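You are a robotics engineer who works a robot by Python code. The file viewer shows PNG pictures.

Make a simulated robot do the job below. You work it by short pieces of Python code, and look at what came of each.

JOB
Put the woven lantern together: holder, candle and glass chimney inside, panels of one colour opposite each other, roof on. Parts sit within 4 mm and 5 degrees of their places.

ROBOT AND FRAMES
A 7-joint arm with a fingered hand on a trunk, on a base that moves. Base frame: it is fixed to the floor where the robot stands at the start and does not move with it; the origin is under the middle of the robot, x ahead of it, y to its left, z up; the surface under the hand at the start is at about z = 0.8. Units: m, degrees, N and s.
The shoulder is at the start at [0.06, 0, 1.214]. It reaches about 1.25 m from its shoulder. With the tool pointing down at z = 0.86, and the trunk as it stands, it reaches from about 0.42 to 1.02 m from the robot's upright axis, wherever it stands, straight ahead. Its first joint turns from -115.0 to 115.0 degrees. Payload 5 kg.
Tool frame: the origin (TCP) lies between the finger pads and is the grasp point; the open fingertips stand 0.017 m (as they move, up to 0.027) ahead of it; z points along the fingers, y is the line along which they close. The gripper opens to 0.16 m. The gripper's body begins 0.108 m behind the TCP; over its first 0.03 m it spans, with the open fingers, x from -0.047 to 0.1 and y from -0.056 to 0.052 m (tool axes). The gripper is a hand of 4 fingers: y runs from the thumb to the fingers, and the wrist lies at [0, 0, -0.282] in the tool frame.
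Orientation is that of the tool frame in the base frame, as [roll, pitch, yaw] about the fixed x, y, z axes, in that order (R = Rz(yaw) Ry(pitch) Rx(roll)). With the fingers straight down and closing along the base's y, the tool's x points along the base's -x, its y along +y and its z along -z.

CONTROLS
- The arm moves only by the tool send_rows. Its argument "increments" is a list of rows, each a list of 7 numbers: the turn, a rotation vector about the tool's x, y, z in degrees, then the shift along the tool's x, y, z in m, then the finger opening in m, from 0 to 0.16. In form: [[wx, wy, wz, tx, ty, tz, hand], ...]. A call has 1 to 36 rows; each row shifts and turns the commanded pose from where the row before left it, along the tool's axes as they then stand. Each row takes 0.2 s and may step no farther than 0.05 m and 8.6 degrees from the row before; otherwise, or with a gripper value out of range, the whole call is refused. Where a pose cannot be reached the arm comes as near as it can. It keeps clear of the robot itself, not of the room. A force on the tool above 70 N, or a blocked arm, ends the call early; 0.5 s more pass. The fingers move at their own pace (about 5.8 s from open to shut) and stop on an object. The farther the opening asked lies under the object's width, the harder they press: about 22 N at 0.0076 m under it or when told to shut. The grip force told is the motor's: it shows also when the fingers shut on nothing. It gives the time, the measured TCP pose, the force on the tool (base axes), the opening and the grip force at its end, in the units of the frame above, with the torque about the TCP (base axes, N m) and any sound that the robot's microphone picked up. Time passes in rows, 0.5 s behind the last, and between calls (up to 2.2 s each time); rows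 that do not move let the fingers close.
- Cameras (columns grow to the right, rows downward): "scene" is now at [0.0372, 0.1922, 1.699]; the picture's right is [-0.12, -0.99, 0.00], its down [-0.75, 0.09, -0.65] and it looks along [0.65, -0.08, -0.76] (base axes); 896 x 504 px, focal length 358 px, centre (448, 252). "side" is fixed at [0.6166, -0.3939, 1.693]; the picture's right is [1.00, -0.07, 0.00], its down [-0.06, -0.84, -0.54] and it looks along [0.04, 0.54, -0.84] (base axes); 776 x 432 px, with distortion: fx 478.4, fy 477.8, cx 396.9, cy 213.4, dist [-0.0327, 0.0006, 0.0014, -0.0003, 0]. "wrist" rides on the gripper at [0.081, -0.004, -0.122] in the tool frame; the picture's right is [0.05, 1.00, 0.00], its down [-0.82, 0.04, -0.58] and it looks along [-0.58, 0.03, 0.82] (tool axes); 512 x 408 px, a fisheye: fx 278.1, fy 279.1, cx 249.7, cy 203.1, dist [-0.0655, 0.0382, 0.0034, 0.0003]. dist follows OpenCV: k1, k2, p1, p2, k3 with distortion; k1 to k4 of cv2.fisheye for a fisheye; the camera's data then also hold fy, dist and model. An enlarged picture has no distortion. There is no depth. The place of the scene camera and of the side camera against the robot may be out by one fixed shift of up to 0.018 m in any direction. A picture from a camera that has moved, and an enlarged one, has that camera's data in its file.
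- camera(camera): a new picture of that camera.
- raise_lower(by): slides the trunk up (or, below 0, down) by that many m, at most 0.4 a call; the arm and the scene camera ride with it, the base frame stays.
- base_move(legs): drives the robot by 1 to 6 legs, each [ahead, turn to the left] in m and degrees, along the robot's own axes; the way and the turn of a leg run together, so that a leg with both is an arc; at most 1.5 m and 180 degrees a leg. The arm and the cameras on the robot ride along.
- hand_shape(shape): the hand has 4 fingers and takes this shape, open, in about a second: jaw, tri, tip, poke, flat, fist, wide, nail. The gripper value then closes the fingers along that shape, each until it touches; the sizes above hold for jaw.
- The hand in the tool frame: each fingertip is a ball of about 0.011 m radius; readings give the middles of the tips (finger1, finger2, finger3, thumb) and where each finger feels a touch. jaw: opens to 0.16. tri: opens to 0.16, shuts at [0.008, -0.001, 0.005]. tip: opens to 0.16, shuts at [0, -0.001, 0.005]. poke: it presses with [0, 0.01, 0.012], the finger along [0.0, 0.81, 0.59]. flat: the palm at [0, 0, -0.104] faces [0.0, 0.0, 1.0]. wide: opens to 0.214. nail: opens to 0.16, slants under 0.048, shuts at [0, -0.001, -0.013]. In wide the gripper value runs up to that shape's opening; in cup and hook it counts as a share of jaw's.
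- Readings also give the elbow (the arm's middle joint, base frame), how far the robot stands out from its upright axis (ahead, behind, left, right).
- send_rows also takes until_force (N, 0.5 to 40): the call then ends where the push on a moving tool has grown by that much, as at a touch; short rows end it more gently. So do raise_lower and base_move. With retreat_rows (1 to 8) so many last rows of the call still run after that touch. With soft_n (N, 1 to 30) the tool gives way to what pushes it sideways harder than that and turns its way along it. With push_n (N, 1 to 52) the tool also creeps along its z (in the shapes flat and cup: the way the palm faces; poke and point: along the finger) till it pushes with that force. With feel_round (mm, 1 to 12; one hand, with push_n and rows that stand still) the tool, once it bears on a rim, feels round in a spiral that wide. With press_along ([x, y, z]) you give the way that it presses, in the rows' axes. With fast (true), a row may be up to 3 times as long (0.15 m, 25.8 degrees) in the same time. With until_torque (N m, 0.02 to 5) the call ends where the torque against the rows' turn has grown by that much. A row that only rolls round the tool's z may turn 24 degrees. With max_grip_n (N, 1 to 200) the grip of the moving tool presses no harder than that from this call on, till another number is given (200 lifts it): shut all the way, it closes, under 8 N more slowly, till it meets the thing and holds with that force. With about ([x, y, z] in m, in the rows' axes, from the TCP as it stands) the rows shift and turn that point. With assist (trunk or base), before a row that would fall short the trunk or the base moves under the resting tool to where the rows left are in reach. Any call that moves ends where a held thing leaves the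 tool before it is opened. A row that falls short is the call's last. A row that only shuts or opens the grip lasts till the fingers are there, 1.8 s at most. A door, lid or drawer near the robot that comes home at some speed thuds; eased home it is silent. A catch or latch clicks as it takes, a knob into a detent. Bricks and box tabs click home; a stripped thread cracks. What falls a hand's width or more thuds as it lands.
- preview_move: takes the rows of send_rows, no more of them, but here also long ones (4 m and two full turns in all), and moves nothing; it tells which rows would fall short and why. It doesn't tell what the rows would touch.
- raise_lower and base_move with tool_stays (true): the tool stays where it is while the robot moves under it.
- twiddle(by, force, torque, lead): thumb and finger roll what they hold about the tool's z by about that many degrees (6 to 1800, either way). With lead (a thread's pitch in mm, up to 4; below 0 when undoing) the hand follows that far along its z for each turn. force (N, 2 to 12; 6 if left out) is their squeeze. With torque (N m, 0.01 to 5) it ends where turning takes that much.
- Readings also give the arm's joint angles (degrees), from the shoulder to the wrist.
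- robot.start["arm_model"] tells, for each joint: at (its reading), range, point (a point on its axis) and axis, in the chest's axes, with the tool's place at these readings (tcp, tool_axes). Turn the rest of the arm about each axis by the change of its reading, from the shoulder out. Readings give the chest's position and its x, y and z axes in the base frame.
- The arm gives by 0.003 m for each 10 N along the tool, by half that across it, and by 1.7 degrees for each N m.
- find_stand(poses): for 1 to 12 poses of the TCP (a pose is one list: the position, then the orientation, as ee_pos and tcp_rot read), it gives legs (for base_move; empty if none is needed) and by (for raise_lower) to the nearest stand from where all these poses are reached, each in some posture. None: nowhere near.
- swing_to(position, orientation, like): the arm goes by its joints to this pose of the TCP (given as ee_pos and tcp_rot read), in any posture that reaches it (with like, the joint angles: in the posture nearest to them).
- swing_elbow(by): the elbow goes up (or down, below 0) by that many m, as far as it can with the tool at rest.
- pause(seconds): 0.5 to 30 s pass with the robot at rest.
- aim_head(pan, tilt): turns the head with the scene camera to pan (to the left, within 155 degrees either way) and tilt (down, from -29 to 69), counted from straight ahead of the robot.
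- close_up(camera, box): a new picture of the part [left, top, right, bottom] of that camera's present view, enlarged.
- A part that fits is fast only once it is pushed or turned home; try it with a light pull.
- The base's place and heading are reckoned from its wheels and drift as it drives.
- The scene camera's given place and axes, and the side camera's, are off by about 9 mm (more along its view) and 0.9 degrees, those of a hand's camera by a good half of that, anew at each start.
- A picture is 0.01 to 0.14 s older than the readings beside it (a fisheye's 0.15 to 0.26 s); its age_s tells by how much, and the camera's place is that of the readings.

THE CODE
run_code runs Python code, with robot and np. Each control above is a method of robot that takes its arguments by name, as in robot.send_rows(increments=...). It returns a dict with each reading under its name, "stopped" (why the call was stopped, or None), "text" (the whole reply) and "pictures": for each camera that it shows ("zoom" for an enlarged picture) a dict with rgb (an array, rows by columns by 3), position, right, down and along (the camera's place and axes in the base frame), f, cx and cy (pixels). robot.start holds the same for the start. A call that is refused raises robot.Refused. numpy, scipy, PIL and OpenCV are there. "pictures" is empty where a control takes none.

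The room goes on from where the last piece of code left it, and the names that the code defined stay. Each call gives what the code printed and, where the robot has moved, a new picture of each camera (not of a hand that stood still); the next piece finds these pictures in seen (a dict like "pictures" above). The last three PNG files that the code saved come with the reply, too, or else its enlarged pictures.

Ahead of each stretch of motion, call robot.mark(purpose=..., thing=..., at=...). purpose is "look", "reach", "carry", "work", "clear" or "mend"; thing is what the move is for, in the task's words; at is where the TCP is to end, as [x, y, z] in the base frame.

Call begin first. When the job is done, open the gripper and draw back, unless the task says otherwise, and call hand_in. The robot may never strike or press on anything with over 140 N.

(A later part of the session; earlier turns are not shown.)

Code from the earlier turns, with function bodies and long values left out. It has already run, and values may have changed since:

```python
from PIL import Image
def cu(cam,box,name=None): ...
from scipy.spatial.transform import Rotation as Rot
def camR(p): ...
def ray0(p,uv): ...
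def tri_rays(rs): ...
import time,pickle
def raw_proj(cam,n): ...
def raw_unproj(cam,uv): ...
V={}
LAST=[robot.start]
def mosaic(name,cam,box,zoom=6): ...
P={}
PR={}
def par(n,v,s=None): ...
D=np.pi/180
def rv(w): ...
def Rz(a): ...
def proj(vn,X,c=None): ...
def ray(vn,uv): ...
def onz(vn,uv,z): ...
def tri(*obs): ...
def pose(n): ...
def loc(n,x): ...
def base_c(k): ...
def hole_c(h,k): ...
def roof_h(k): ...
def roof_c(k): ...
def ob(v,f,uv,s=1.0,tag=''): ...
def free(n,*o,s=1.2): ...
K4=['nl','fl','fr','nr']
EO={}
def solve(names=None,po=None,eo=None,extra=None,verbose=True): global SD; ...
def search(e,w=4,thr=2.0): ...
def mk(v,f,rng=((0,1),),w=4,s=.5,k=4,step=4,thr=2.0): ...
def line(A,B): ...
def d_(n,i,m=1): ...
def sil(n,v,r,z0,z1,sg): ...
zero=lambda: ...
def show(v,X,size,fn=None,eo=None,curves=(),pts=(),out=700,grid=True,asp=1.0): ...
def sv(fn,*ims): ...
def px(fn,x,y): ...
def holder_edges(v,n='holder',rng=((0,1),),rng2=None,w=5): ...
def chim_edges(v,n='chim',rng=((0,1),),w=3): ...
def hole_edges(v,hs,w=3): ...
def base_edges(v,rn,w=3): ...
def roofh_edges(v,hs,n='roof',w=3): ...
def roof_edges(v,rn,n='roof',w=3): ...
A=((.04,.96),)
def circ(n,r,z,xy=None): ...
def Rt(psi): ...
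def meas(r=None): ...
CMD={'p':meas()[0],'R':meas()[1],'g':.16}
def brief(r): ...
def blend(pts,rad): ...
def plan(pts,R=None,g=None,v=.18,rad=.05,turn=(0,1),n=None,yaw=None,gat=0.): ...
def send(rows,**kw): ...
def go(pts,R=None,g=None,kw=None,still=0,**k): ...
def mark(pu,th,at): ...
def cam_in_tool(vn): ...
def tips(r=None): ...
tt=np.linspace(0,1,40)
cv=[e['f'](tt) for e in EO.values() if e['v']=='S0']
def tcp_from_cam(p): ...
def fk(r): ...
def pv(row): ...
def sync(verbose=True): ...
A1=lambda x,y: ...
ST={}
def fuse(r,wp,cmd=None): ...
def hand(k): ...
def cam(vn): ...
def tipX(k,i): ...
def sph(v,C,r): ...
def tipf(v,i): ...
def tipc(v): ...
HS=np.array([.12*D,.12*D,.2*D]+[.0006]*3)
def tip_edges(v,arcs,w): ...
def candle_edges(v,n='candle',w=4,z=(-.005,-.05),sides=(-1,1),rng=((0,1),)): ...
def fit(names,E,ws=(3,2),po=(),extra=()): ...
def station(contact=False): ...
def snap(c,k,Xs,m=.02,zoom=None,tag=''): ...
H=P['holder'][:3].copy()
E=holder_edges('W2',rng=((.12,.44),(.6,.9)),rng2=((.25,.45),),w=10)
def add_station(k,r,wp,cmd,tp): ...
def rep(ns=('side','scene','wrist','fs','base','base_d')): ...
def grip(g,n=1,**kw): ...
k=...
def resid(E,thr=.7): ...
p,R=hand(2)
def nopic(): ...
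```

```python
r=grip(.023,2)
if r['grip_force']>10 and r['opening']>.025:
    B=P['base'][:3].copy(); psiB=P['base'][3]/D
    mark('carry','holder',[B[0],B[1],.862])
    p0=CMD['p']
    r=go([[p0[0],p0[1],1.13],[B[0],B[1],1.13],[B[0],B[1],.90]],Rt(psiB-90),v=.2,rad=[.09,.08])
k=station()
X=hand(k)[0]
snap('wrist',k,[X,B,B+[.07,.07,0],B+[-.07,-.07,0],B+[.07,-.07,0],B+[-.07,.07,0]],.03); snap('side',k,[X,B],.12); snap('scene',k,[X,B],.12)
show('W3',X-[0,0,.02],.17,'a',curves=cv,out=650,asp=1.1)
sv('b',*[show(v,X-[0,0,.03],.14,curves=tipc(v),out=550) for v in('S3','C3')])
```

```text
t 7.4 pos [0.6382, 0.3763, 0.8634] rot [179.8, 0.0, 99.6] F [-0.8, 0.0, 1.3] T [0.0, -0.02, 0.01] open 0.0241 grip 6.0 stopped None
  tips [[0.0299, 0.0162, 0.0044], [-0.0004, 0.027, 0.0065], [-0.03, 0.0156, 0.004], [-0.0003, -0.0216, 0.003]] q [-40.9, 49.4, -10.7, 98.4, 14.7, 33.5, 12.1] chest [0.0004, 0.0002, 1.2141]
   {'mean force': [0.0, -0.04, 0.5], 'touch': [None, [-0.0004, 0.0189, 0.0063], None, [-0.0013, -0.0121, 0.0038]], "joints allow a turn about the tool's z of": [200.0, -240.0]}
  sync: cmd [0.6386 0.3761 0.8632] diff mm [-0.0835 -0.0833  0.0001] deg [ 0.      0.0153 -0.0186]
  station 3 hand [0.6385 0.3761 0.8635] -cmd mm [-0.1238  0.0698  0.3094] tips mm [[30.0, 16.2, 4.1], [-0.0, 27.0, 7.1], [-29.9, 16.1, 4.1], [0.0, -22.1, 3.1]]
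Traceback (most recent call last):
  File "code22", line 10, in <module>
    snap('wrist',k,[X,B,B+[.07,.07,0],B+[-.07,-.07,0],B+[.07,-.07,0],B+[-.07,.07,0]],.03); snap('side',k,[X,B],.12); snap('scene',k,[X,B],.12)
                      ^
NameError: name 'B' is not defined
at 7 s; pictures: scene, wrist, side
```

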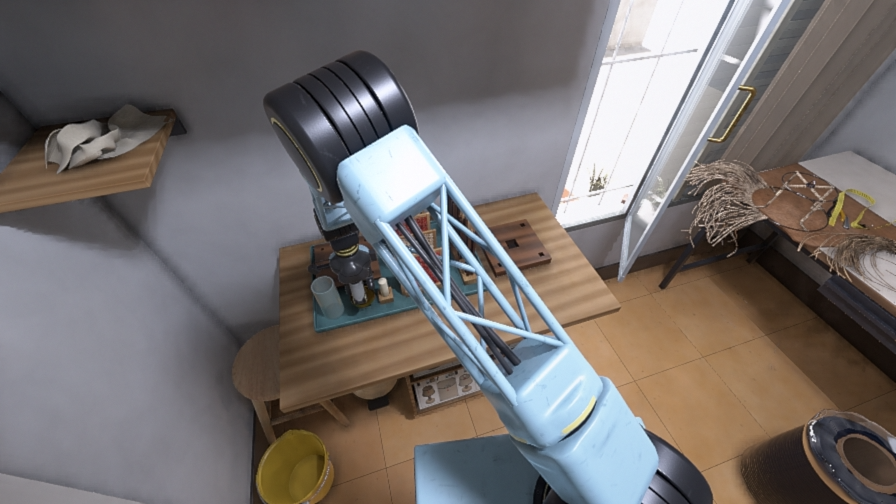

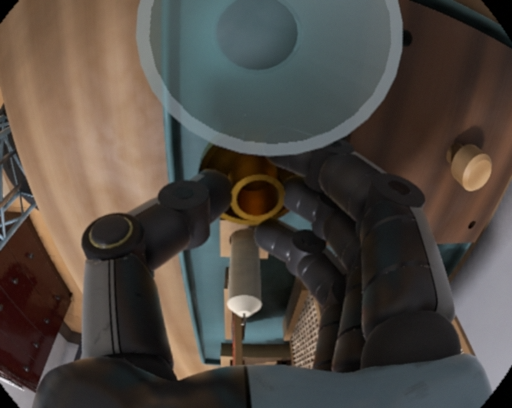

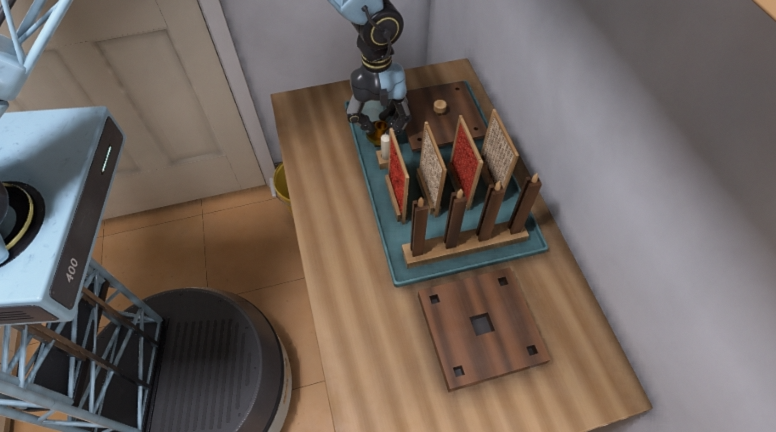

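```python
snap('wrist',3,[H],.05); snap('side',3,[H],.06); snap('scene',3,[H],.06)
par('holder3',np.r_[H+[.0034,.0006,-.0013],P['holder'][3],0,0],[1,1,1,.001,.1,.1])
E={kk:e for kk,e in holder_edges('W3','holder3',w=9).items() if kk[2]<2}
E.update({kk:e for kk,e in holder_edges('S3','holder3',w=4,rng2=((.58,.68),)).items()})
E.update({kk:e for kk,e in holder_edges('C3','holder3',w=4,rng2=((.66,.85),)).items() if kk[2]>=2})
fit(['holder3'],E)
def box(n,a,b,z0,z1,c=(0,0)):
    sq=lambda z:np.array([[c[0]+i*a,c[1]+j*b,z] for i,j in[(-1,1),(1,1),(1,-1),(-1,-1),(-1,1)]])
    return [loc(n,sq(z0)),loc(n,sq(z1))]+[loc(n,np.array([sq(z0)[i],sq(z1)[i]])) for i in range(4)]
sv('a',show('W3',H,.08,eo=E.values(),out=450),*[show(v,H-[0,0,.02],.1,eo=E.values(),curves=box('holder3',.0175,.0175,-.053,-.053),out=450) for v in('S3','C3')])
```

```text
cost 32.4 n 267
holder3 [0.6428 0.3765 0.8637] [ 9.5    -1.0362  5.153 ] sd [0.0312 0.0307 0.0486] [0.0573 0.1684 0.2801]
at 7 s; pictures: a.png
```

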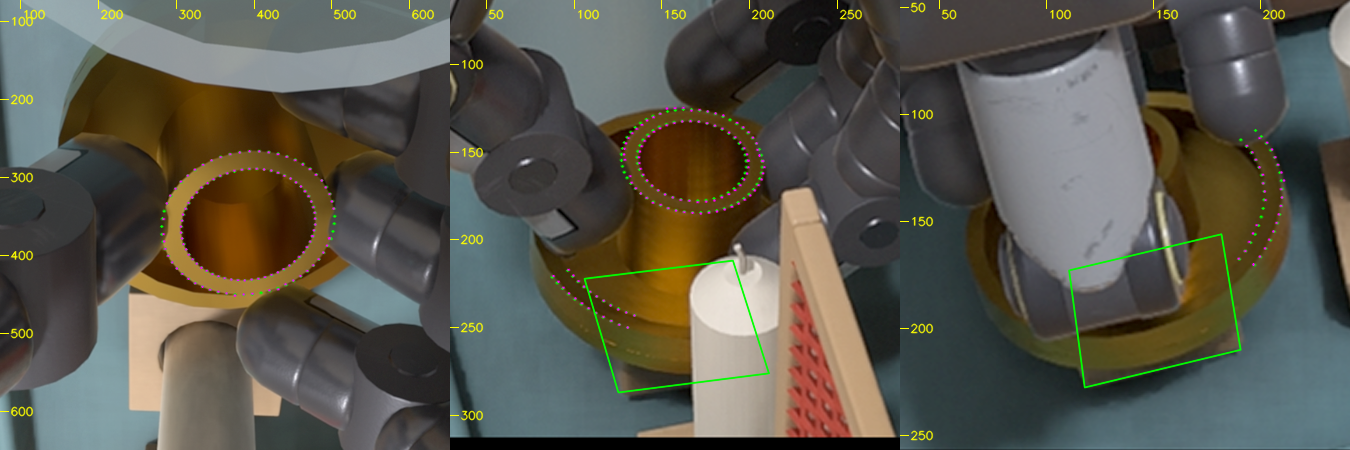

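```python
def rel(n,k):
    p,R=hand(k); t,Ro=pose(n); return (t-p)@R,R.T@Ro
def hand_for(rl,t,yaw):
    R=Rz(yaw)@rl[1].T; return np.array(t)-R@rl[0],R
def setpose(n,t,R,sy=.1,st=.1):
    z=R[:,2]; ax=np.cross([0,0,1.],z); a=np.linalg.norm(ax); w=ax*(np.arcsin(a)/a if a>1e-9 else 1); Q=rv(w).T@R
    par(n,np.r_[t,np.arctan2(Q[1,0],Q[0,0]),w[:2]],[1,1,1,sy,st,st])
def predict(n,rl,k,**kw):
    p,R=hand(k); setpose(n,p+R@rl[0],R@rl[1],**kw)
rl=rel('holder3',3); print(rl[0]*1000)
B=P['base'][:3].copy(); yB=P['base'][3]
pt,Rg=hand_for(rl,B+[0,0,.053+.015],yB)
mark('carry','holder',pt-[0,0,.037])
p0=CMD['p']
r=go([[p0[0],p0[1],1.14],[pt[0],pt[1],1.14],pt],Rg,v=.2,rad=[.09,.08])
k=station()
X=hand(k)[0]
snap('wrist',k,[X,B,B+[.07,.07,0],B+[-.07,-.07,0],B+[.07,-.07,0],B+[-.07,.07,0]],.03); snap('side',k,[X,B],.12); snap('scene',k,[X,B],.12)
predict('holder4',rl,k,sy=.03)
def basecv(): return [np.array([hole_c(h,c)() for c in K4+K4[:1]]) for h in K4+['c']]
def holdcv(n): return [circ(n,d_('holder_d',i),zero if i<2 else d_('holder_d',4))(tt) for i in range(4)]+box(n,.0175,.0175,-.053,-.053)
show('W4',X-[0,0,.02],.17,'a',curves=basecv()+holdcv('holder4'),out=600,asp=1.1)
sv('b',*[show(v,X-[0,0,.03],.14,curves=basecv()+holdcv('holder4'),out=500) for v in('S4','C4')])
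```

```text
[-0.3144  4.3042 -0.1893]
t 9.3 pos [0.6393, 0.3765, 1.0395] rot [179.0, -0.2, 99.9] F [-0.4, 0.0, 0.0] T [-0.05, 0.0, 0.0] open 0.0235 grip 0.1 stopped stopped in row 7: the held thing left the tool; the commanded pose is now the measured one
  tips [[0.03, 0.0202, 0.0061], [-0.0003, 0.0222, 0.0062], [-0.0299, 0.0212, 0.0058], [-0.0003, -0.0241, 0.0038]] q [-44.0, 35.0, -14.8, 98.2, 11.1, 47.3, 14.5] chest [-0.0006, 0.0012, 1.2137]
   {"joints allow a turn about the tool's z of": [190.0, -240.0], 'stopped in row 7': 'the held thing left the tool; the commanded pose is now the measured one'}
  rows 29 meas-cmd mm [-154.9351  477.377   142.3458] deg [-0.7149  4.2948 -0.6905]
  sync: cmd [0.6391 0.3765 1.0416] diff mm [-155.1587  477.3771  144.4641] deg [-0.8223  4.2673 -0.7178]
  station 4 hand [0.6392 0.3767 1.0411] -cmd mm [ 0.0958  0.203  -0.561 ] tips mm [[30.0, 20.9, 6.1], [-0.0, 22.0, 6.0], [-30.0, 21.0, 6.0], [0.0, -24.0, 4.0]]
at 9 s; pictures: scene, wrist, side, a.png, b.png
```

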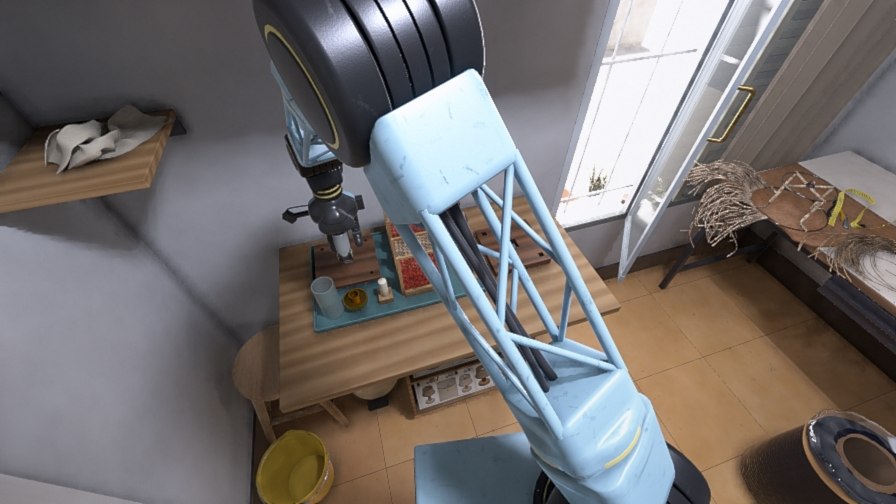

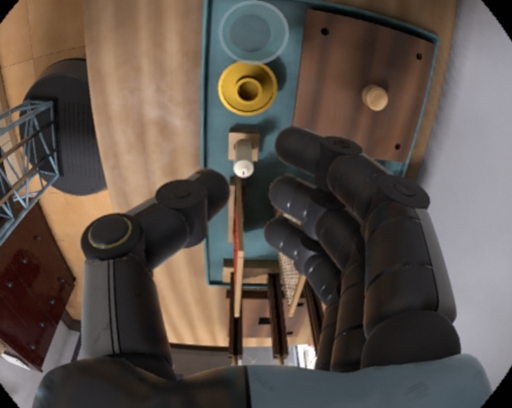

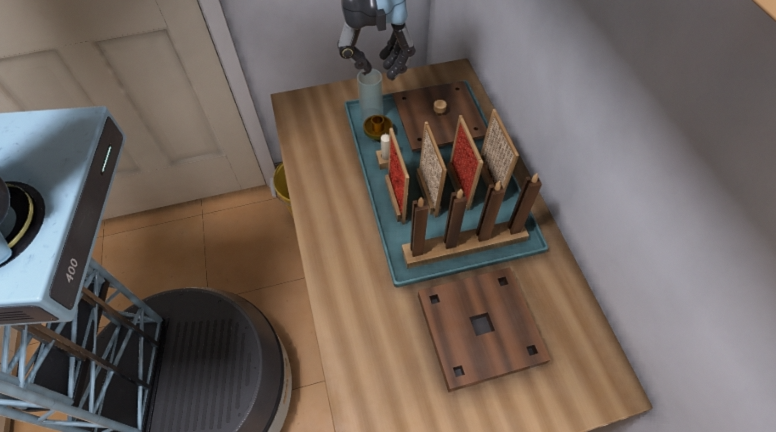

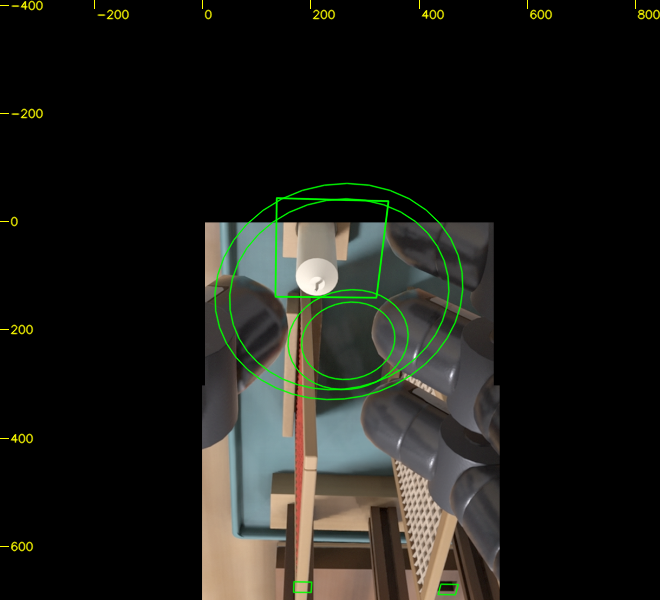

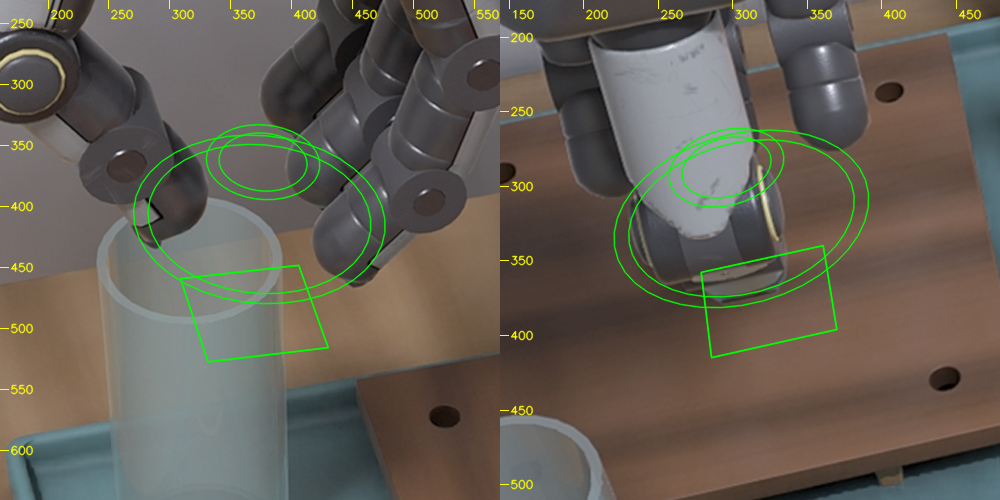

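```python
Xs=[H,P['chim'][:3],P['candle'][:3],P['chim'][:3]-[0,0,.12]]
snap('wrist',4,Xs+[roof_h(h)() for h in K4],.04); snap('side',4,Xs+[hand(4)[0]],.06); snap('scene',4,Xs+[roof_h(h)() for h in K4],.06)
X=onz('W4',proj('W4',H),H[2]); n=raw_unproj('wrist',[[247.5,92]])[0]; X=onz('W4',n*V['W4']['f']+[V['W4']['cx'],V['W4']['cy']],H[2]); print(X)
par('holder4',np.r_[X,9.5*D,0,0],[1,1,1,.001,.1,.1]); par('chim4',np.r_[P['chim'],0,0],[1,1,1,.001,.001,.001])
E={}
for v in ['W4','S4','C4']: E.update(holder_edges(v,'holder4',w=5)); E.update(chim_edges(v,'chim4',w=4))
fit(['holder4','chim4'],E); print(P['chim'])
H4=P['holder4'][:3].copy()
sv('a',*[show(v,H4-[0,0,.03],.11,curves=box('holder4',.0175,.0175,-.053,-.053),out=600) for v in('S4','C4')])
show('W4',H4+[0,.01,0],.18,'b',eo=E.values(),out=500,asp=.7)
```

```text
[0.6342 0.3968 0.8638]
cost 96.9 n 961
holder4 [0.6355 0.3969 0.8615] [9.5    0.131  0.6285] sd [0.053  0.0433 0.0701] [0.0573 0.1399 0.1712]
chim4 [0.6232 0.4642 0.9319] [ 0.     -0.0049  0.0069] sd [0.0328 0.0371 0.0696] [0.0573 0.0549 0.0551]
[0.6234 0.4631 0.9329 0.    ]
at 9 s; pictures: a.png, b.png
```

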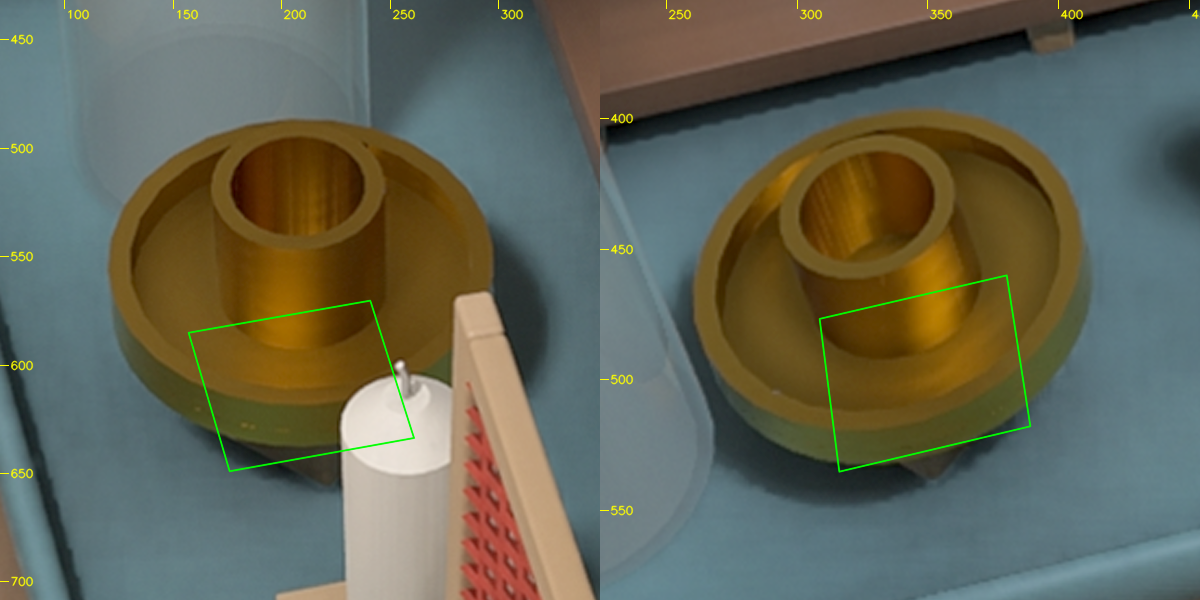

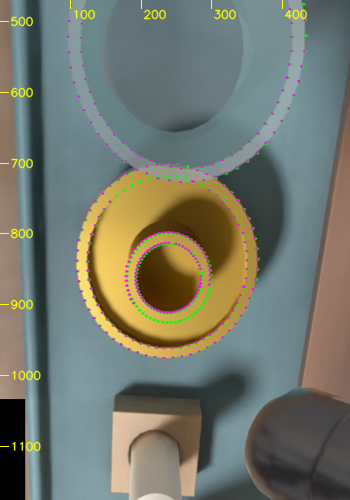

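```python
par('d_C4',np.zeros(6),np.array([.03*D]*3+[.001]*3))
EO.update(roofh_edges('W4',['nl','fl','fr'],w=5)); EO.update(roofh_edges('C4',['fl','fr','nr'],w=4)); EO.update(candle_edges('W4',w=6,z=(-.004,-.03)))
EO.update(tip_edges('W4',{0:(.35,.72),1:(.35,.72),2:(.35,.68),3:(-.22,.08)},6)); EO.update(tip_edges('S4',{0:(.3,.56),1:(.3,.53),2:(.25,.52),3:(-.03,.2)},4))
par('holder4',P['holder4'],[1,1,1,.001,.001,.001]); PR['holder4'][0][4:]=0
EO.update(E)
for n in ['h3','holder3']: P.pop(n)
for it in range(2):
    solve()
    for e in EO.values(): search(e,3)
rep(); rep(['holder','holder4','chim','chim4','h4','d_C4','roof'])
H4=P['holder4'][:3].copy(); zt=P['Xcbb_nr'][2]; print(zt)
for a in [(332,485),(934,479)]:
    X=onz(*px('a',*a),H4[2]-.053)-H4; print(X,np.hypot(X[0],X[1])/2**.5,(np.arctan2(X[1],X[0])/D-45)%90)
a=onz(*px('a',332,485),zt)-onz(*px('a',240,443),zt); print(np.arctan2(a[1],a[0])/D%90)
U=Rz(P['roof'][3]); print('roof edge',(P['roof'][:3]-H4)@U-[P['roof_d'][0],0,0],'chim',(P['chim4'][:3]-H4)@U)
for kk in (1,2,4): print(kk,hand(kk)[0]-ST[kk]['es'][-1][0],Rot.from_matrix(hand(kk)[1]@ST[kk]['es'][-1][1].T).as_rotvec()/D,ST[kk]['read']['robot x, y, heading'],ST[kk]['read']['chest position'])
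nopic()
```

```text
cost 256.1 n 5983
cost 228.3 n 6087
side [-0.0013  0.0111  0.0044 -0.006   0.0011  0.0106] [0.0006 0.0012 0.0017 0.0016 0.0008 0.0024]
scene [ 0.0109 -0.0057  0.0034 -0.0022  0.0071  0.0019] [0.0006 0.0015 0.0016 0.0014 0.0007 0.0023]
wrist [-0.0006  0.0071 -0.0095 -0.002  -0.0014 -0.008 ] [0.0012 0.0012 0.0013 0.0002 0.0002 0.0003]
fs [ 0.0006 -0.0015  0.    ] [0.0015 0.0018 0.0008]
base [ 0.7989 -0.0995  0.8295  0.1859] [0.001  0.001  0.0005 0.0021]
base_d [0.0947 0.0699 0.0084 0.0187] [0.0002 0.0001 0.     0.0001]
holder [0.6385 0.3761 0.8622 0.1658] [0.0003 0.0003 0.0004 0.02  ]
holder4 [ 0.6358  0.3963  0.8621  0.1658 -0.0004  0.0002] [0.0003 0.0003 0.0004 0.001  0.0009 0.0009]
chim [0.6233 0.4634 0.9326 0.    ] [0.0004 0.0004 0.0004 0.01  ]
chim4 [ 0.6232  0.4635  0.9326  0.     -0.0001 -0.    ] [0.0004 0.0004 0.0004 0.001  0.001  0.001 ]
h4 [ 0.0007 -0.004  -0.0002 -0.0002 -0.0008  0.0014] [0.0012 0.0012 0.0017 0.0003 0.0003 0.0003]
d_C4 [-0.0001 -0.0003 -0.0004 -0.0003 -0.0007  0.0008] [0.0004 0.0004 0.0004 0.0005 0.0005 0.0006]
roof [0.7884 0.4344 0.8335 0.1699] [0.0005 0.0005 0.0005 0.002 ]
0.8086440372741852
[ 0.0035 -0.0245 -0.053 ] 0.01749941999666714 53.02323571375425
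[-0.0244 -0.003  -0.053 ] 0.01738805048328328 51.94574979911877
54.94372904074405
roof edge [ 0.0619  0.0117 -0.0286] chim [-0.0011  0.0683  0.0705]
1 [ 0.0005  0.0002 -0.0008] [0.1059 0.0998 0.1858] [-0.0009, -0.0006, 0.0] [0.0005, 0.0005, 1.2141]
2 [0.0009 0.0009 0.0005] [-0.1887 -0.0635 -0.1294] [-0.0009, -0.0006, 0.0] [0.0005, 0.0002, 1.2141]
4 [-0.0001 -0.0006  0.0008] [ 0.0555 -0.2417 -0.0155] [-0.0009, -0.0006, 0.0] [-0.0006, 0.0012, 1.2137]
at 9 s; pictures: n.png
```

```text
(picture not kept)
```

```python
u=U[:,0]; vv=U[:,1]
G=H4-.001*u-[.0005,.0005,0]; G[2]=.8405
mark('mend','holder',G)
r=go([[G[0],G[1],.93],[G[0],G[1],.866]],Rt(-80.3),.078,v=.09,rad=.06)
k=station()
snap('wrist',k,[H4],.06); snap('side',k,[H4,H4+[0,0,.12]],.07); snap('scene',k,[H4,H4+[0,.08,.12]],.06)
E={kk:e for kk,e in holder_edges('W5','holder4',w=9,rng=((.55,.98),)).items() if kk[2]<2}
E.update(tip_edges('S5',{0:(.3,.56),1:(.3,.53),2:(.25,.52),3:(-.03,.2)},4))
fit(['h5'],E); p,R=hand(5); print('holder in tool',(H4-p)@R*1000,p-CMD['p'])
sv('a',show('W5',H4,.1,eo=E.values(),curves=tipc('W5'),out=450),*[show(v,H4+[0,0.02,.04],.19,curves=tipc(v),out=450) for v in('S5','C5')])
```

```text
t 12.3 pos [0.6336, 0.3963, 0.8651] rot [179.8, 0.0, 100.0] F [0.0, 0.1, 0.8] T [0.01, -0.01, 0.04] open 0.0772 grip 0.0 stopped None
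  tips [[0.0294, 0.0491, 0.0068], [0.0002, 0.0489, 0.0061], [-0.0309, 0.0488, 0.0064], [-0.0006, -0.0507, 0.0033]] q [-42.1, 49.6, -10.3, 97.4, 13.9, 34.0, 13.9] chest [-0.0006, 0.0002, 1.2143]
   {"joints allow a turn about the tool's z of": [190.0, -240.0]}
  rows 12 meas-cmd mm [-0.7391  0.6499 -0.9   ] deg [ 0.0342 -0.1971  0.3   ]
  sync: cmd [0.6341 0.3957 0.8661] diff mm [-0.2263  0.0998  0.0825] deg [-0.0051  0.0153 -0.0165]
  station 5 hand [0.6335 0.3959 0.866 ] -cmd mm [-0.577   0.1214 -0.0896] tips mm [[30.1, 49.1, 6.0], [0.2, 49.2, 6.0], [-30.0, 49.2, 6.0], [0.1, -51.0, 4.0]]
cost 11.1 n 154
h5 [-0.0001  0.0007 -0.004   0.0009  0.0004 -0.001 ] [0.002  0.002  0.0025 0.     0.0001 0.0001]
holder in tool [-0.2325  1.4006  2.8798] [ 0.0003  0.0006 -0.0011]
at 12 s; pictures: scene, wrist, side, a.png
```

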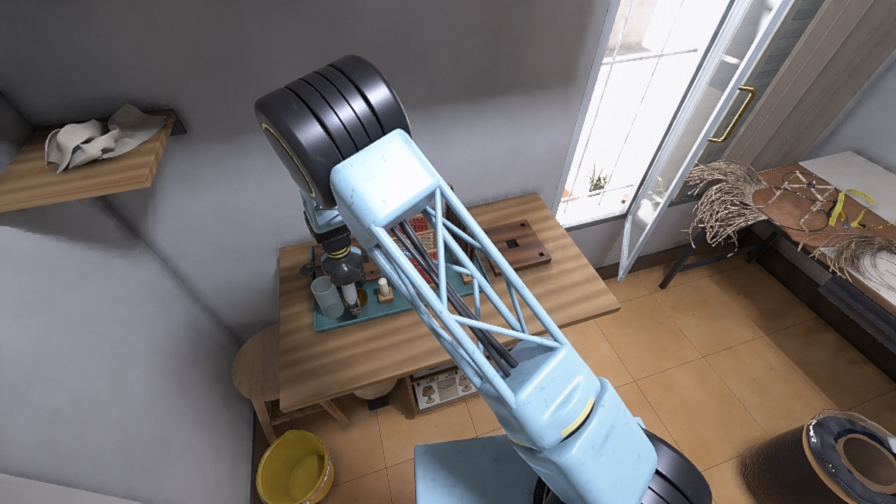

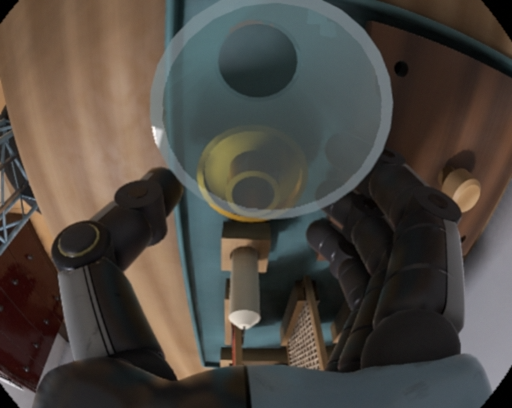

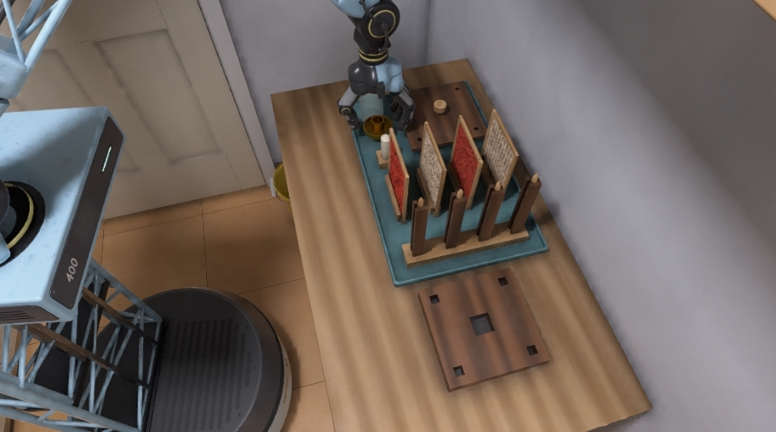

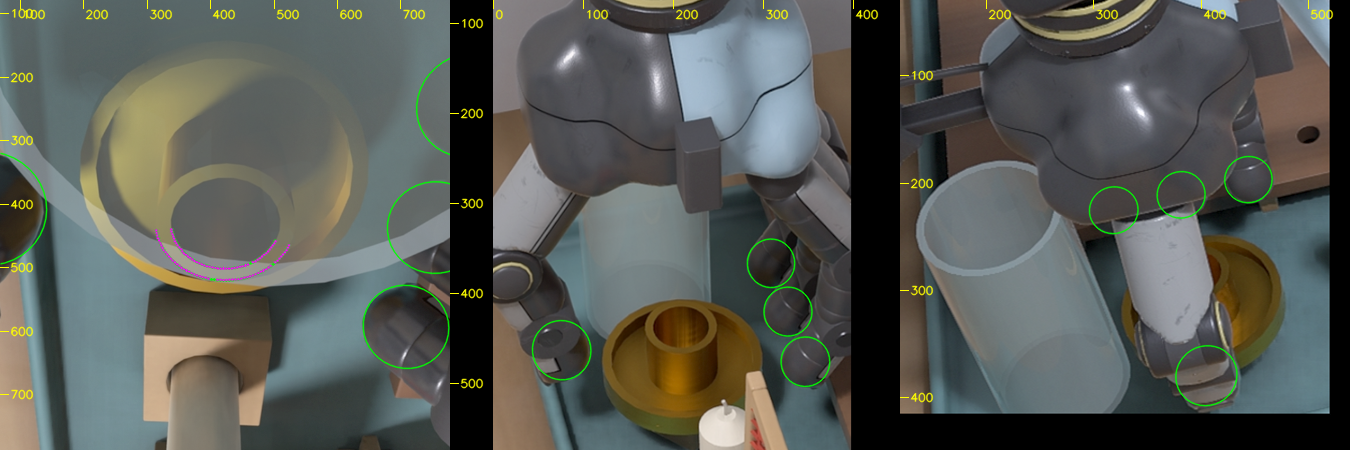

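```python
r=go([CMD['p']+[0,0,-.024]],v=.025,kw=dict(until_force=3))
if r['stopped'] is None:
    r=grip(0.,3,max_grip_n=20)
k=station()
snap('wrist',k,[H4],.06); snap('side',k,[H4],.075); snap('scene',k,[H4],.06)
def holder_fit(k,w=9,sc=((.66,.85),),wr=((.1,.4),)):
    n='holder%d'%k
    E=holder_edges('W%d'%k,n,w=w,rng2=wr)
    E.update(holder_edges('S%d'%k,n,w=w*.6,rng2=((.1,.2),(.33,.45),(.6,.88))))
    if sc: E.update({kk:e for kk,e in holder_edges('C%d'%k,n,w=w*.5,rng2=sc).items() if kk[2]>=2})
    fit([n],E,ws=(5,3,2)); return E
par('holder6',np.r_[H4,52.5*D,0,0],[1,1,1,.001,.1,.1])
E=holder_fit(6)
sv('a',show('W6',H4,.1,eo=E.values(),curves=tipc('W6'),out=450),*[show(v,H4-[0,0,.02],.11,eo=E.values(),curves=tipc(v)+box('holder6',.0175,.0175,-.053,-.053),out=450) for v in('S6','C6')])
```

```text
t 14.0 pos [0.6338, 0.396, 0.8416] rot [179.8, 0.0, 100.0] F [-0.2, 0.3, -0.7] T [0.01, 0.0, -0.01] open 0.0772 grip 0.1 stopped None
  tips [[0.0294, 0.0491, 0.0068], [0.0002, 0.0489, 0.0061], [-0.0309, 0.0488, 0.0064], [-0.0006, -0.0507, 0.0033]] q [-41.6, 51.8, -9.7, 96.9, 14.1, 32.4, 13.7] chest [-0.0004, 0.0003, 1.2143]
   {"joints allow a turn about the tool's z of": [190.0, -240.0]}
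  rows 6 meas-cmd mm [-0.3128  0.2502 -0.4825] deg [ 0.0393 -0.2124  0.3165]
t 16.1 pos [0.6337, 0.3963, 0.842] rot [179.8, 0.0, 100.0] F [-0.6, 0.1, -0.7] T [-0.02, 0.06, 0.0] open 0.0555 grip 20.6 stopped None
  tips [[0.03, 0.0316, 0.0057], [0.0, 0.0455, 0.0065], [-0.0304, 0.032, 0.0064], [-0.0002, -0.0419, 0.0033]] q [-41.7, 51.7, -9.7, 96.9, 14.1, 32.4, 13.8] chest [-0.0005, 0.0003, 1.2143]
   {'mean force': [0.05, -0.09, -0.09], 'touch': [[0.0244, 0.0274, 0.0053], [-0.0008, 0.0373, 0.0058], [-0.0243, 0.0264, 0.006], [0.0004, -0.0333, 0.0051]], "joints allow a turn about the tool's z of": [190.0, -240.0]}
  sync: cmd [0.6341 0.3957 0.8421] diff mm [ 0.     -0.0625 -0.0209] deg [-0.     -0.0102  0.    ]
  station 6 hand [0.6336 0.3961 0.8422] -cmd mm [-0.4871  0.3631  0.1815] tips mm [[29.9, 31.9, 6.0], [0.2, 45.1, 6.0], [-30.1, 32.0, 6.0], [-0.2, -42.0, 4.0]]
cost 39.2 n 377
holder6 [0.6354 0.3958 0.8627] [52.5     0.1512 -0.1783] sd [0.0284 0.0288 0.0464] [0.0573 0.1256 0.1566]
at 16 s; pictures: scene, wrist, side, a.png
```

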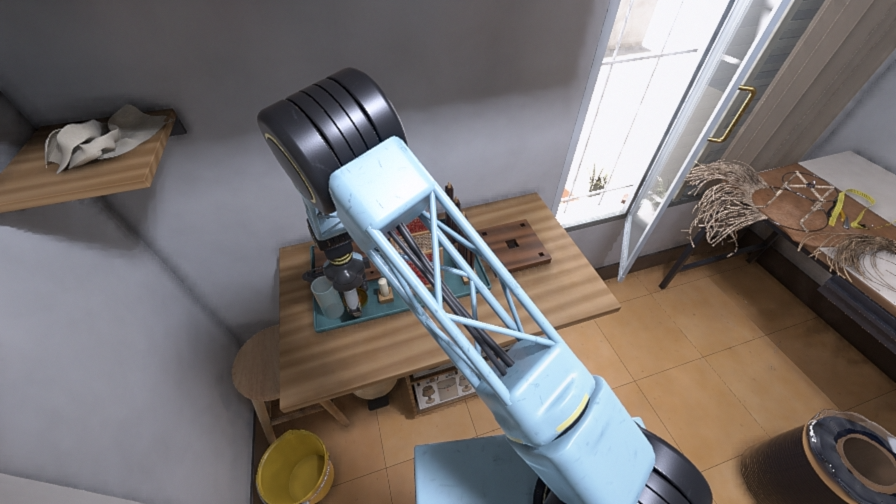

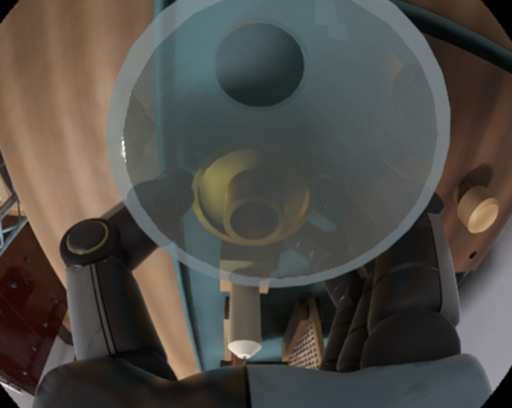

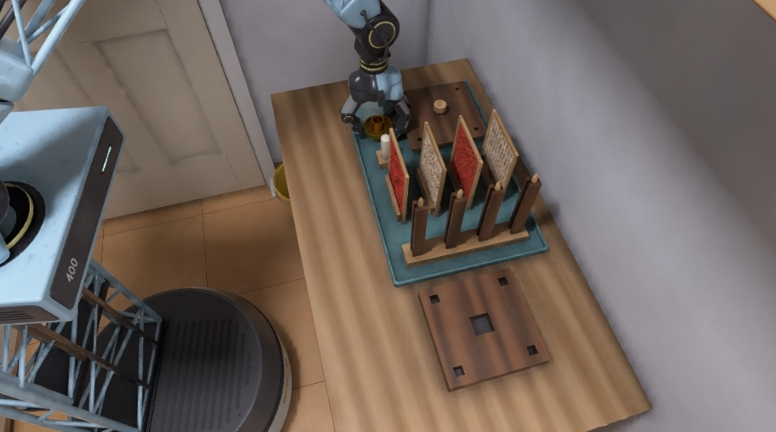

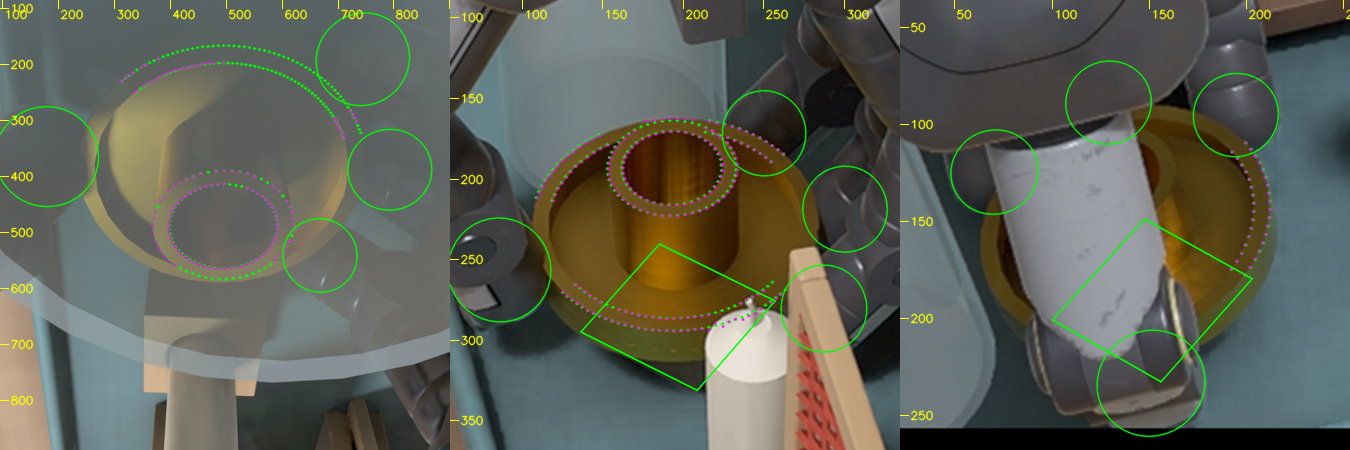

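```python
rl=rel('holder6',6); print(rl[0]*1000)
B=P['base'][:3].copy(); yB=P['base'][3]
pt,Rg=hand_for(rl,B+[0,0,.053+.012],yB+90*D)
mark('carry','holder',pt-[0,0,.027])
r=go([CMD['p']+[0,0,.015]-.003*vv],v=.04)
k=station(); snap('wrist',k,[H4+[0,0,.015]],.05); snap('side',k,[H4+[0,0,.015]],.06)
predict('holder7',rl,7,sy=.001); E=holder_fit(7,sc=None); rl7=rel('holder7',7); print(rl7[0]*1000)
if r['stopped'] is None and np.linalg.norm(rl7[0]-rl[0])<.0015:
    p0=CMD['p']
    r=go([[p0[0]+.003,p0[1]-.02,1.10],[pt[0],pt[1],1.10],pt],Rg,v=.17,rad=[.12,.08],turn=(.2,.85))
    k=station()
    X=hand(k)[0]
    snap('wrist',k,[X,B,B+[.07,.07,0],B+[-.07,-.07,0],B+[.07,-.07,0],B+[-.07,.07,0]],.03); snap('side',k,[X,B],.12); snap('scene',k,[X,B],.12)
    predict('holder8',rl7,k,sy=.03)
    show('W8',X,.17,'a',curves=basecv()+holdcv('holder8'),out=600,asp=1.3)
    sv('b',*[show(v,X-[0,0,.02],.14,curves=basecv()+holdcv('holder8'),out=500) for v in('S8','C8')])
```

```text
[ -0.5305   1.8164 -20.4496]
t 16.9 pos [0.6363, 0.3931, 0.8581] rot [179.8, 0.0, 100.0] F [-0.4, -1.0, -1.8] T [-0.01, 0.0, -0.01] open 0.0557 grip 19.6 stopped None
  tips [[0.03, 0.0316, 0.0057], [0.0003, 0.0444, 0.0054], [-0.0304, 0.032, 0.0064], [-0.0002, -0.0419, 0.0033]] q [-41.6, 50.3, -9.9, 97.4, 13.8, 33.3, 13.7] chest [-0.0005, 0.0002, 1.2143]
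   {'touch': [[0.0242, 0.026, 0.0056], [-0.0014, 0.036, 0.0057], [-0.0247, 0.026, 0.0064], [0.0008, -0.0327, 0.0051]], "joints allow a turn about the tool's z of": [190.0, -240.0]}
  rows 2 meas-cmd mm [1.68   0.3695 1.0384] deg [ 0.0393 -0.2022  0.3165]
  sync: cmd [0.6346 0.3927 0.8571] diff mm [-0.0073 -0.0223  0.    ] deg [-0.      0.0102 -0.0092]
  station 7 hand [0.6346 0.3928 0.8576] -cmd mm [-0.0544  0.1051  0.5252] tips mm [[29.8, 31.8, 6.0], [0.1, 43.8, 6.0], [-30.1, 32.0, 6.0], [-0.2, -42.0, 4.0]]
cost 23.6 n 328
holder7 [0.636  0.3921 0.8774] [52.5009  0.1018 -0.9217] sd [0.0312 0.0312 0.041 ] [0.0573 0.1224 0.147 ]
[ -0.9345   1.3406 -19.8386]
t 23.7 pos [0.7984, -0.1018, 0.873] rot [-179.6, 0.2, 147.7] F [-0.2, 0.2, -0.8] T [-0.01, -0.02, -0.01] open 0.0553 grip 19.9 stopped None
  tips [[0.0299, 0.0307, 0.0065], [0.0003, 0.0444, 0.0054], [-0.0304, 0.032, 0.0064], [-0.0002, -0.0419, 0.0033]] q [3.6, 52.3, -5.9, 88.8, 6.7, 39.1, -70.3] chest [-0.0003, -0.0002, 1.2147]
   {'touch': [[0.0237, 0.0256, 0.0065], [-0.001, 0.0358, 0.0059], [-0.0241, 0.0258, 0.0058], [0.0007, -0.0334, 0.0052]], "joints allow a turn about the tool's z of": [280.0, -150.0]}
  rows 32 meas-cmd mm [ 0.8223 -1.0261 -1.0684] deg [-0.3165  0.1665 -0.346 ]
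  sync: cmd [ 0.7976 -0.1011  0.8741] diff mm [ 0.0429 -0.3021  0.0361] deg [-0.0208  0.0624  0.043 ]
  station 8 hand [ 0.7974 -0.1011  0.8737] -cmd mm [-0.1844 -0.0629 -0.402 ] tips mm [[30.0, 31.0, 6.0], [0.1, 44.1, 6.0], [-30.1, 32.0, 6.0], [0.1, -42.0, 4.0]]
at 24 s; pictures: scene, wrist, side, a.png, b.png
```

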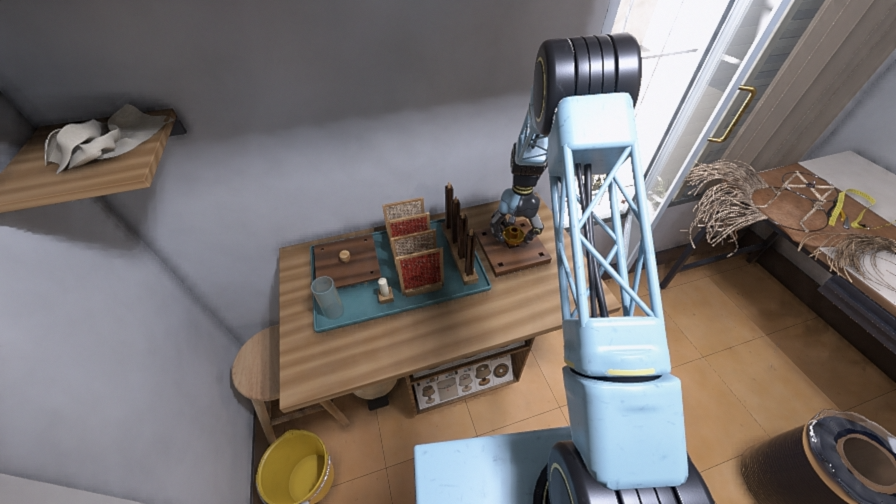

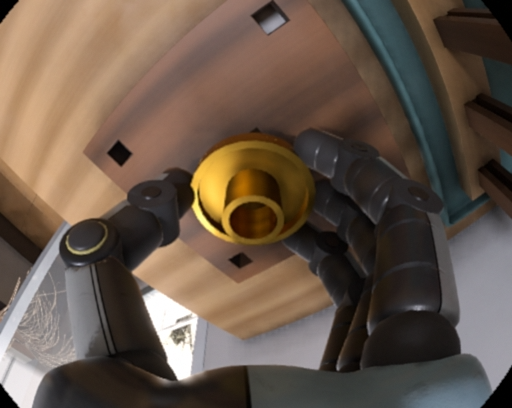

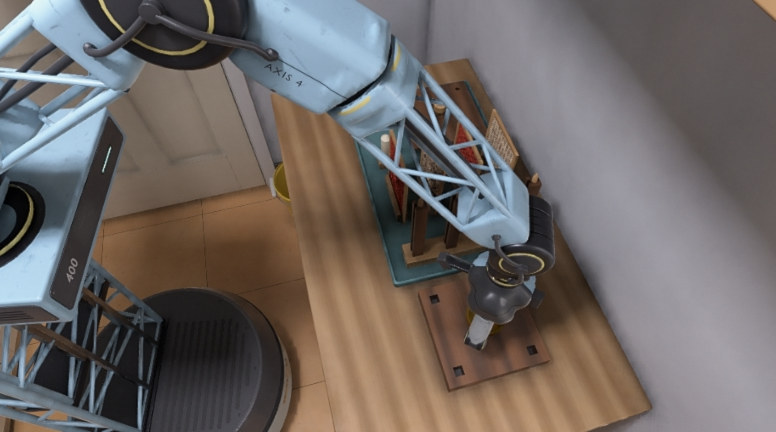

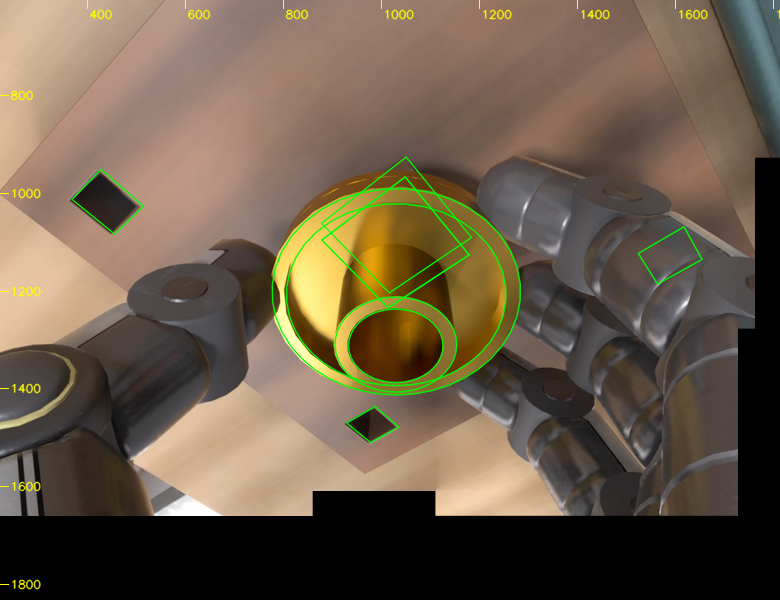

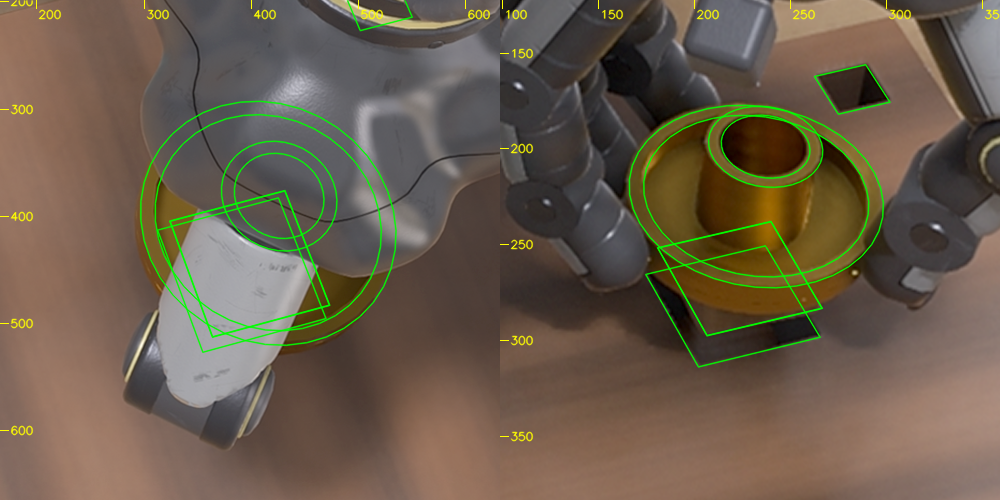

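```python
def dC(k): par('d_C%d'%k,np.zeros(6),np.array([.03*D]*3+[.001]*3))
dC(8)
EO.update(hole_edges('W8',['nl','nr','fr'],w=9)); EO.update(base_edges('W8',{3:((.05,.8),),2:((.02,.25),(.8,.98))},w=9))
EO.update(hole_edges('C8',['nl','nr','fr'])); EO.update(base_edges('C8',{3:A,0:((.04,.8),)}))
EO.update(tip_edges('C8',{0:(.0,.4)},4))
par('holder8',P['holder8'],[1,1,1,.001,.1,.1])
EO.update(holder_edges('W8','holder8',w=8)); EO.update(holder_edges('C8','holder8',w=4))
GN=[n for n in P if n not in('h5','h6','h7','holder6','holder7')]
def glob(n=2):
    for it in range(n):
        solve(GN)
        for e in EO.values(): search(e,3)
t=time.time(); glob(3); print(time.time()-t)
rep(); rep(['h8','d_C8']); 
def inbase(n,pt):
    return (loc(n,pt)-P['base'][:3])@Rz(P['base'][3])*1000
print(P['holder8'][3:]/D,'top',inbase('holder8',[0,0,0]),'foot',inbase('holder8',[0,0,-.053]), 'hand-cmd',hand(8)[0]-CMD['p'])
def boost(im,lo=1,hi=90):
    a,b=np.percentile(im,[lo,hi]); return np.clip((im.astype(float)-a)/(b-a)*255,0,255).astype(np.uint8)
X=loc('holder8',[0,0,-.053])
sv('a',boost(show('C8',X,.06,out=500)),boost(show('C8',X,.06,out=500,curves=box('holder8',.0175,.0175,-.053,-.031))))
```

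```text
cost 285.7 n 7337
cost 265.9 n 7343
cost 264.1 n 7339
56.87017107009888
side [-0.0014  0.0113  0.0045 -0.0062  0.0012  0.0099] [0.0006 0.0008 0.001  0.0009 0.0007 0.0017]
scene [ 0.011  -0.0056  0.0035 -0.002   0.0071  0.001 ] [0.0005 0.0009 0.0009 0.001  0.0006 0.0019]
wrist [-0.0007  0.007  -0.0093 -0.0019 -0.0013 -0.0081] [0.001  0.0011 0.0011 0.0002 0.0002 0.0003]
fs [ 0.0004 -0.0014 -0.0001] [0.0014 0.0017 0.0007]
base [ 0.799  -0.0999  0.8296  0.1857] [0.0005 0.0005 0.0004 0.0011]
base_d [0.0948 0.07   0.0084 0.0187] [0.0001 0.0001 0.     0.0001]
h8 [-0.0002 -0.0009  0.0007  0.0003  0.0005 -0.0002] [0.0012 0.0011 0.0013 0.0005 0.0005 0.0004]
d_C8 [ 0.0001  0.0001  0.      0.0002  0.     -0.0006] [0.0005 0.0004 0.0004 0.0006 0.0005 0.0007]
[100.3986  -0.062   -0.2611] top [-0.4556  0.2832 64.543 ] foot [-0.2288  0.1823 11.5436] hand-cmd [ 0.0001  0.0004 -0.0006]
at 24 s; pictures: a.png
```

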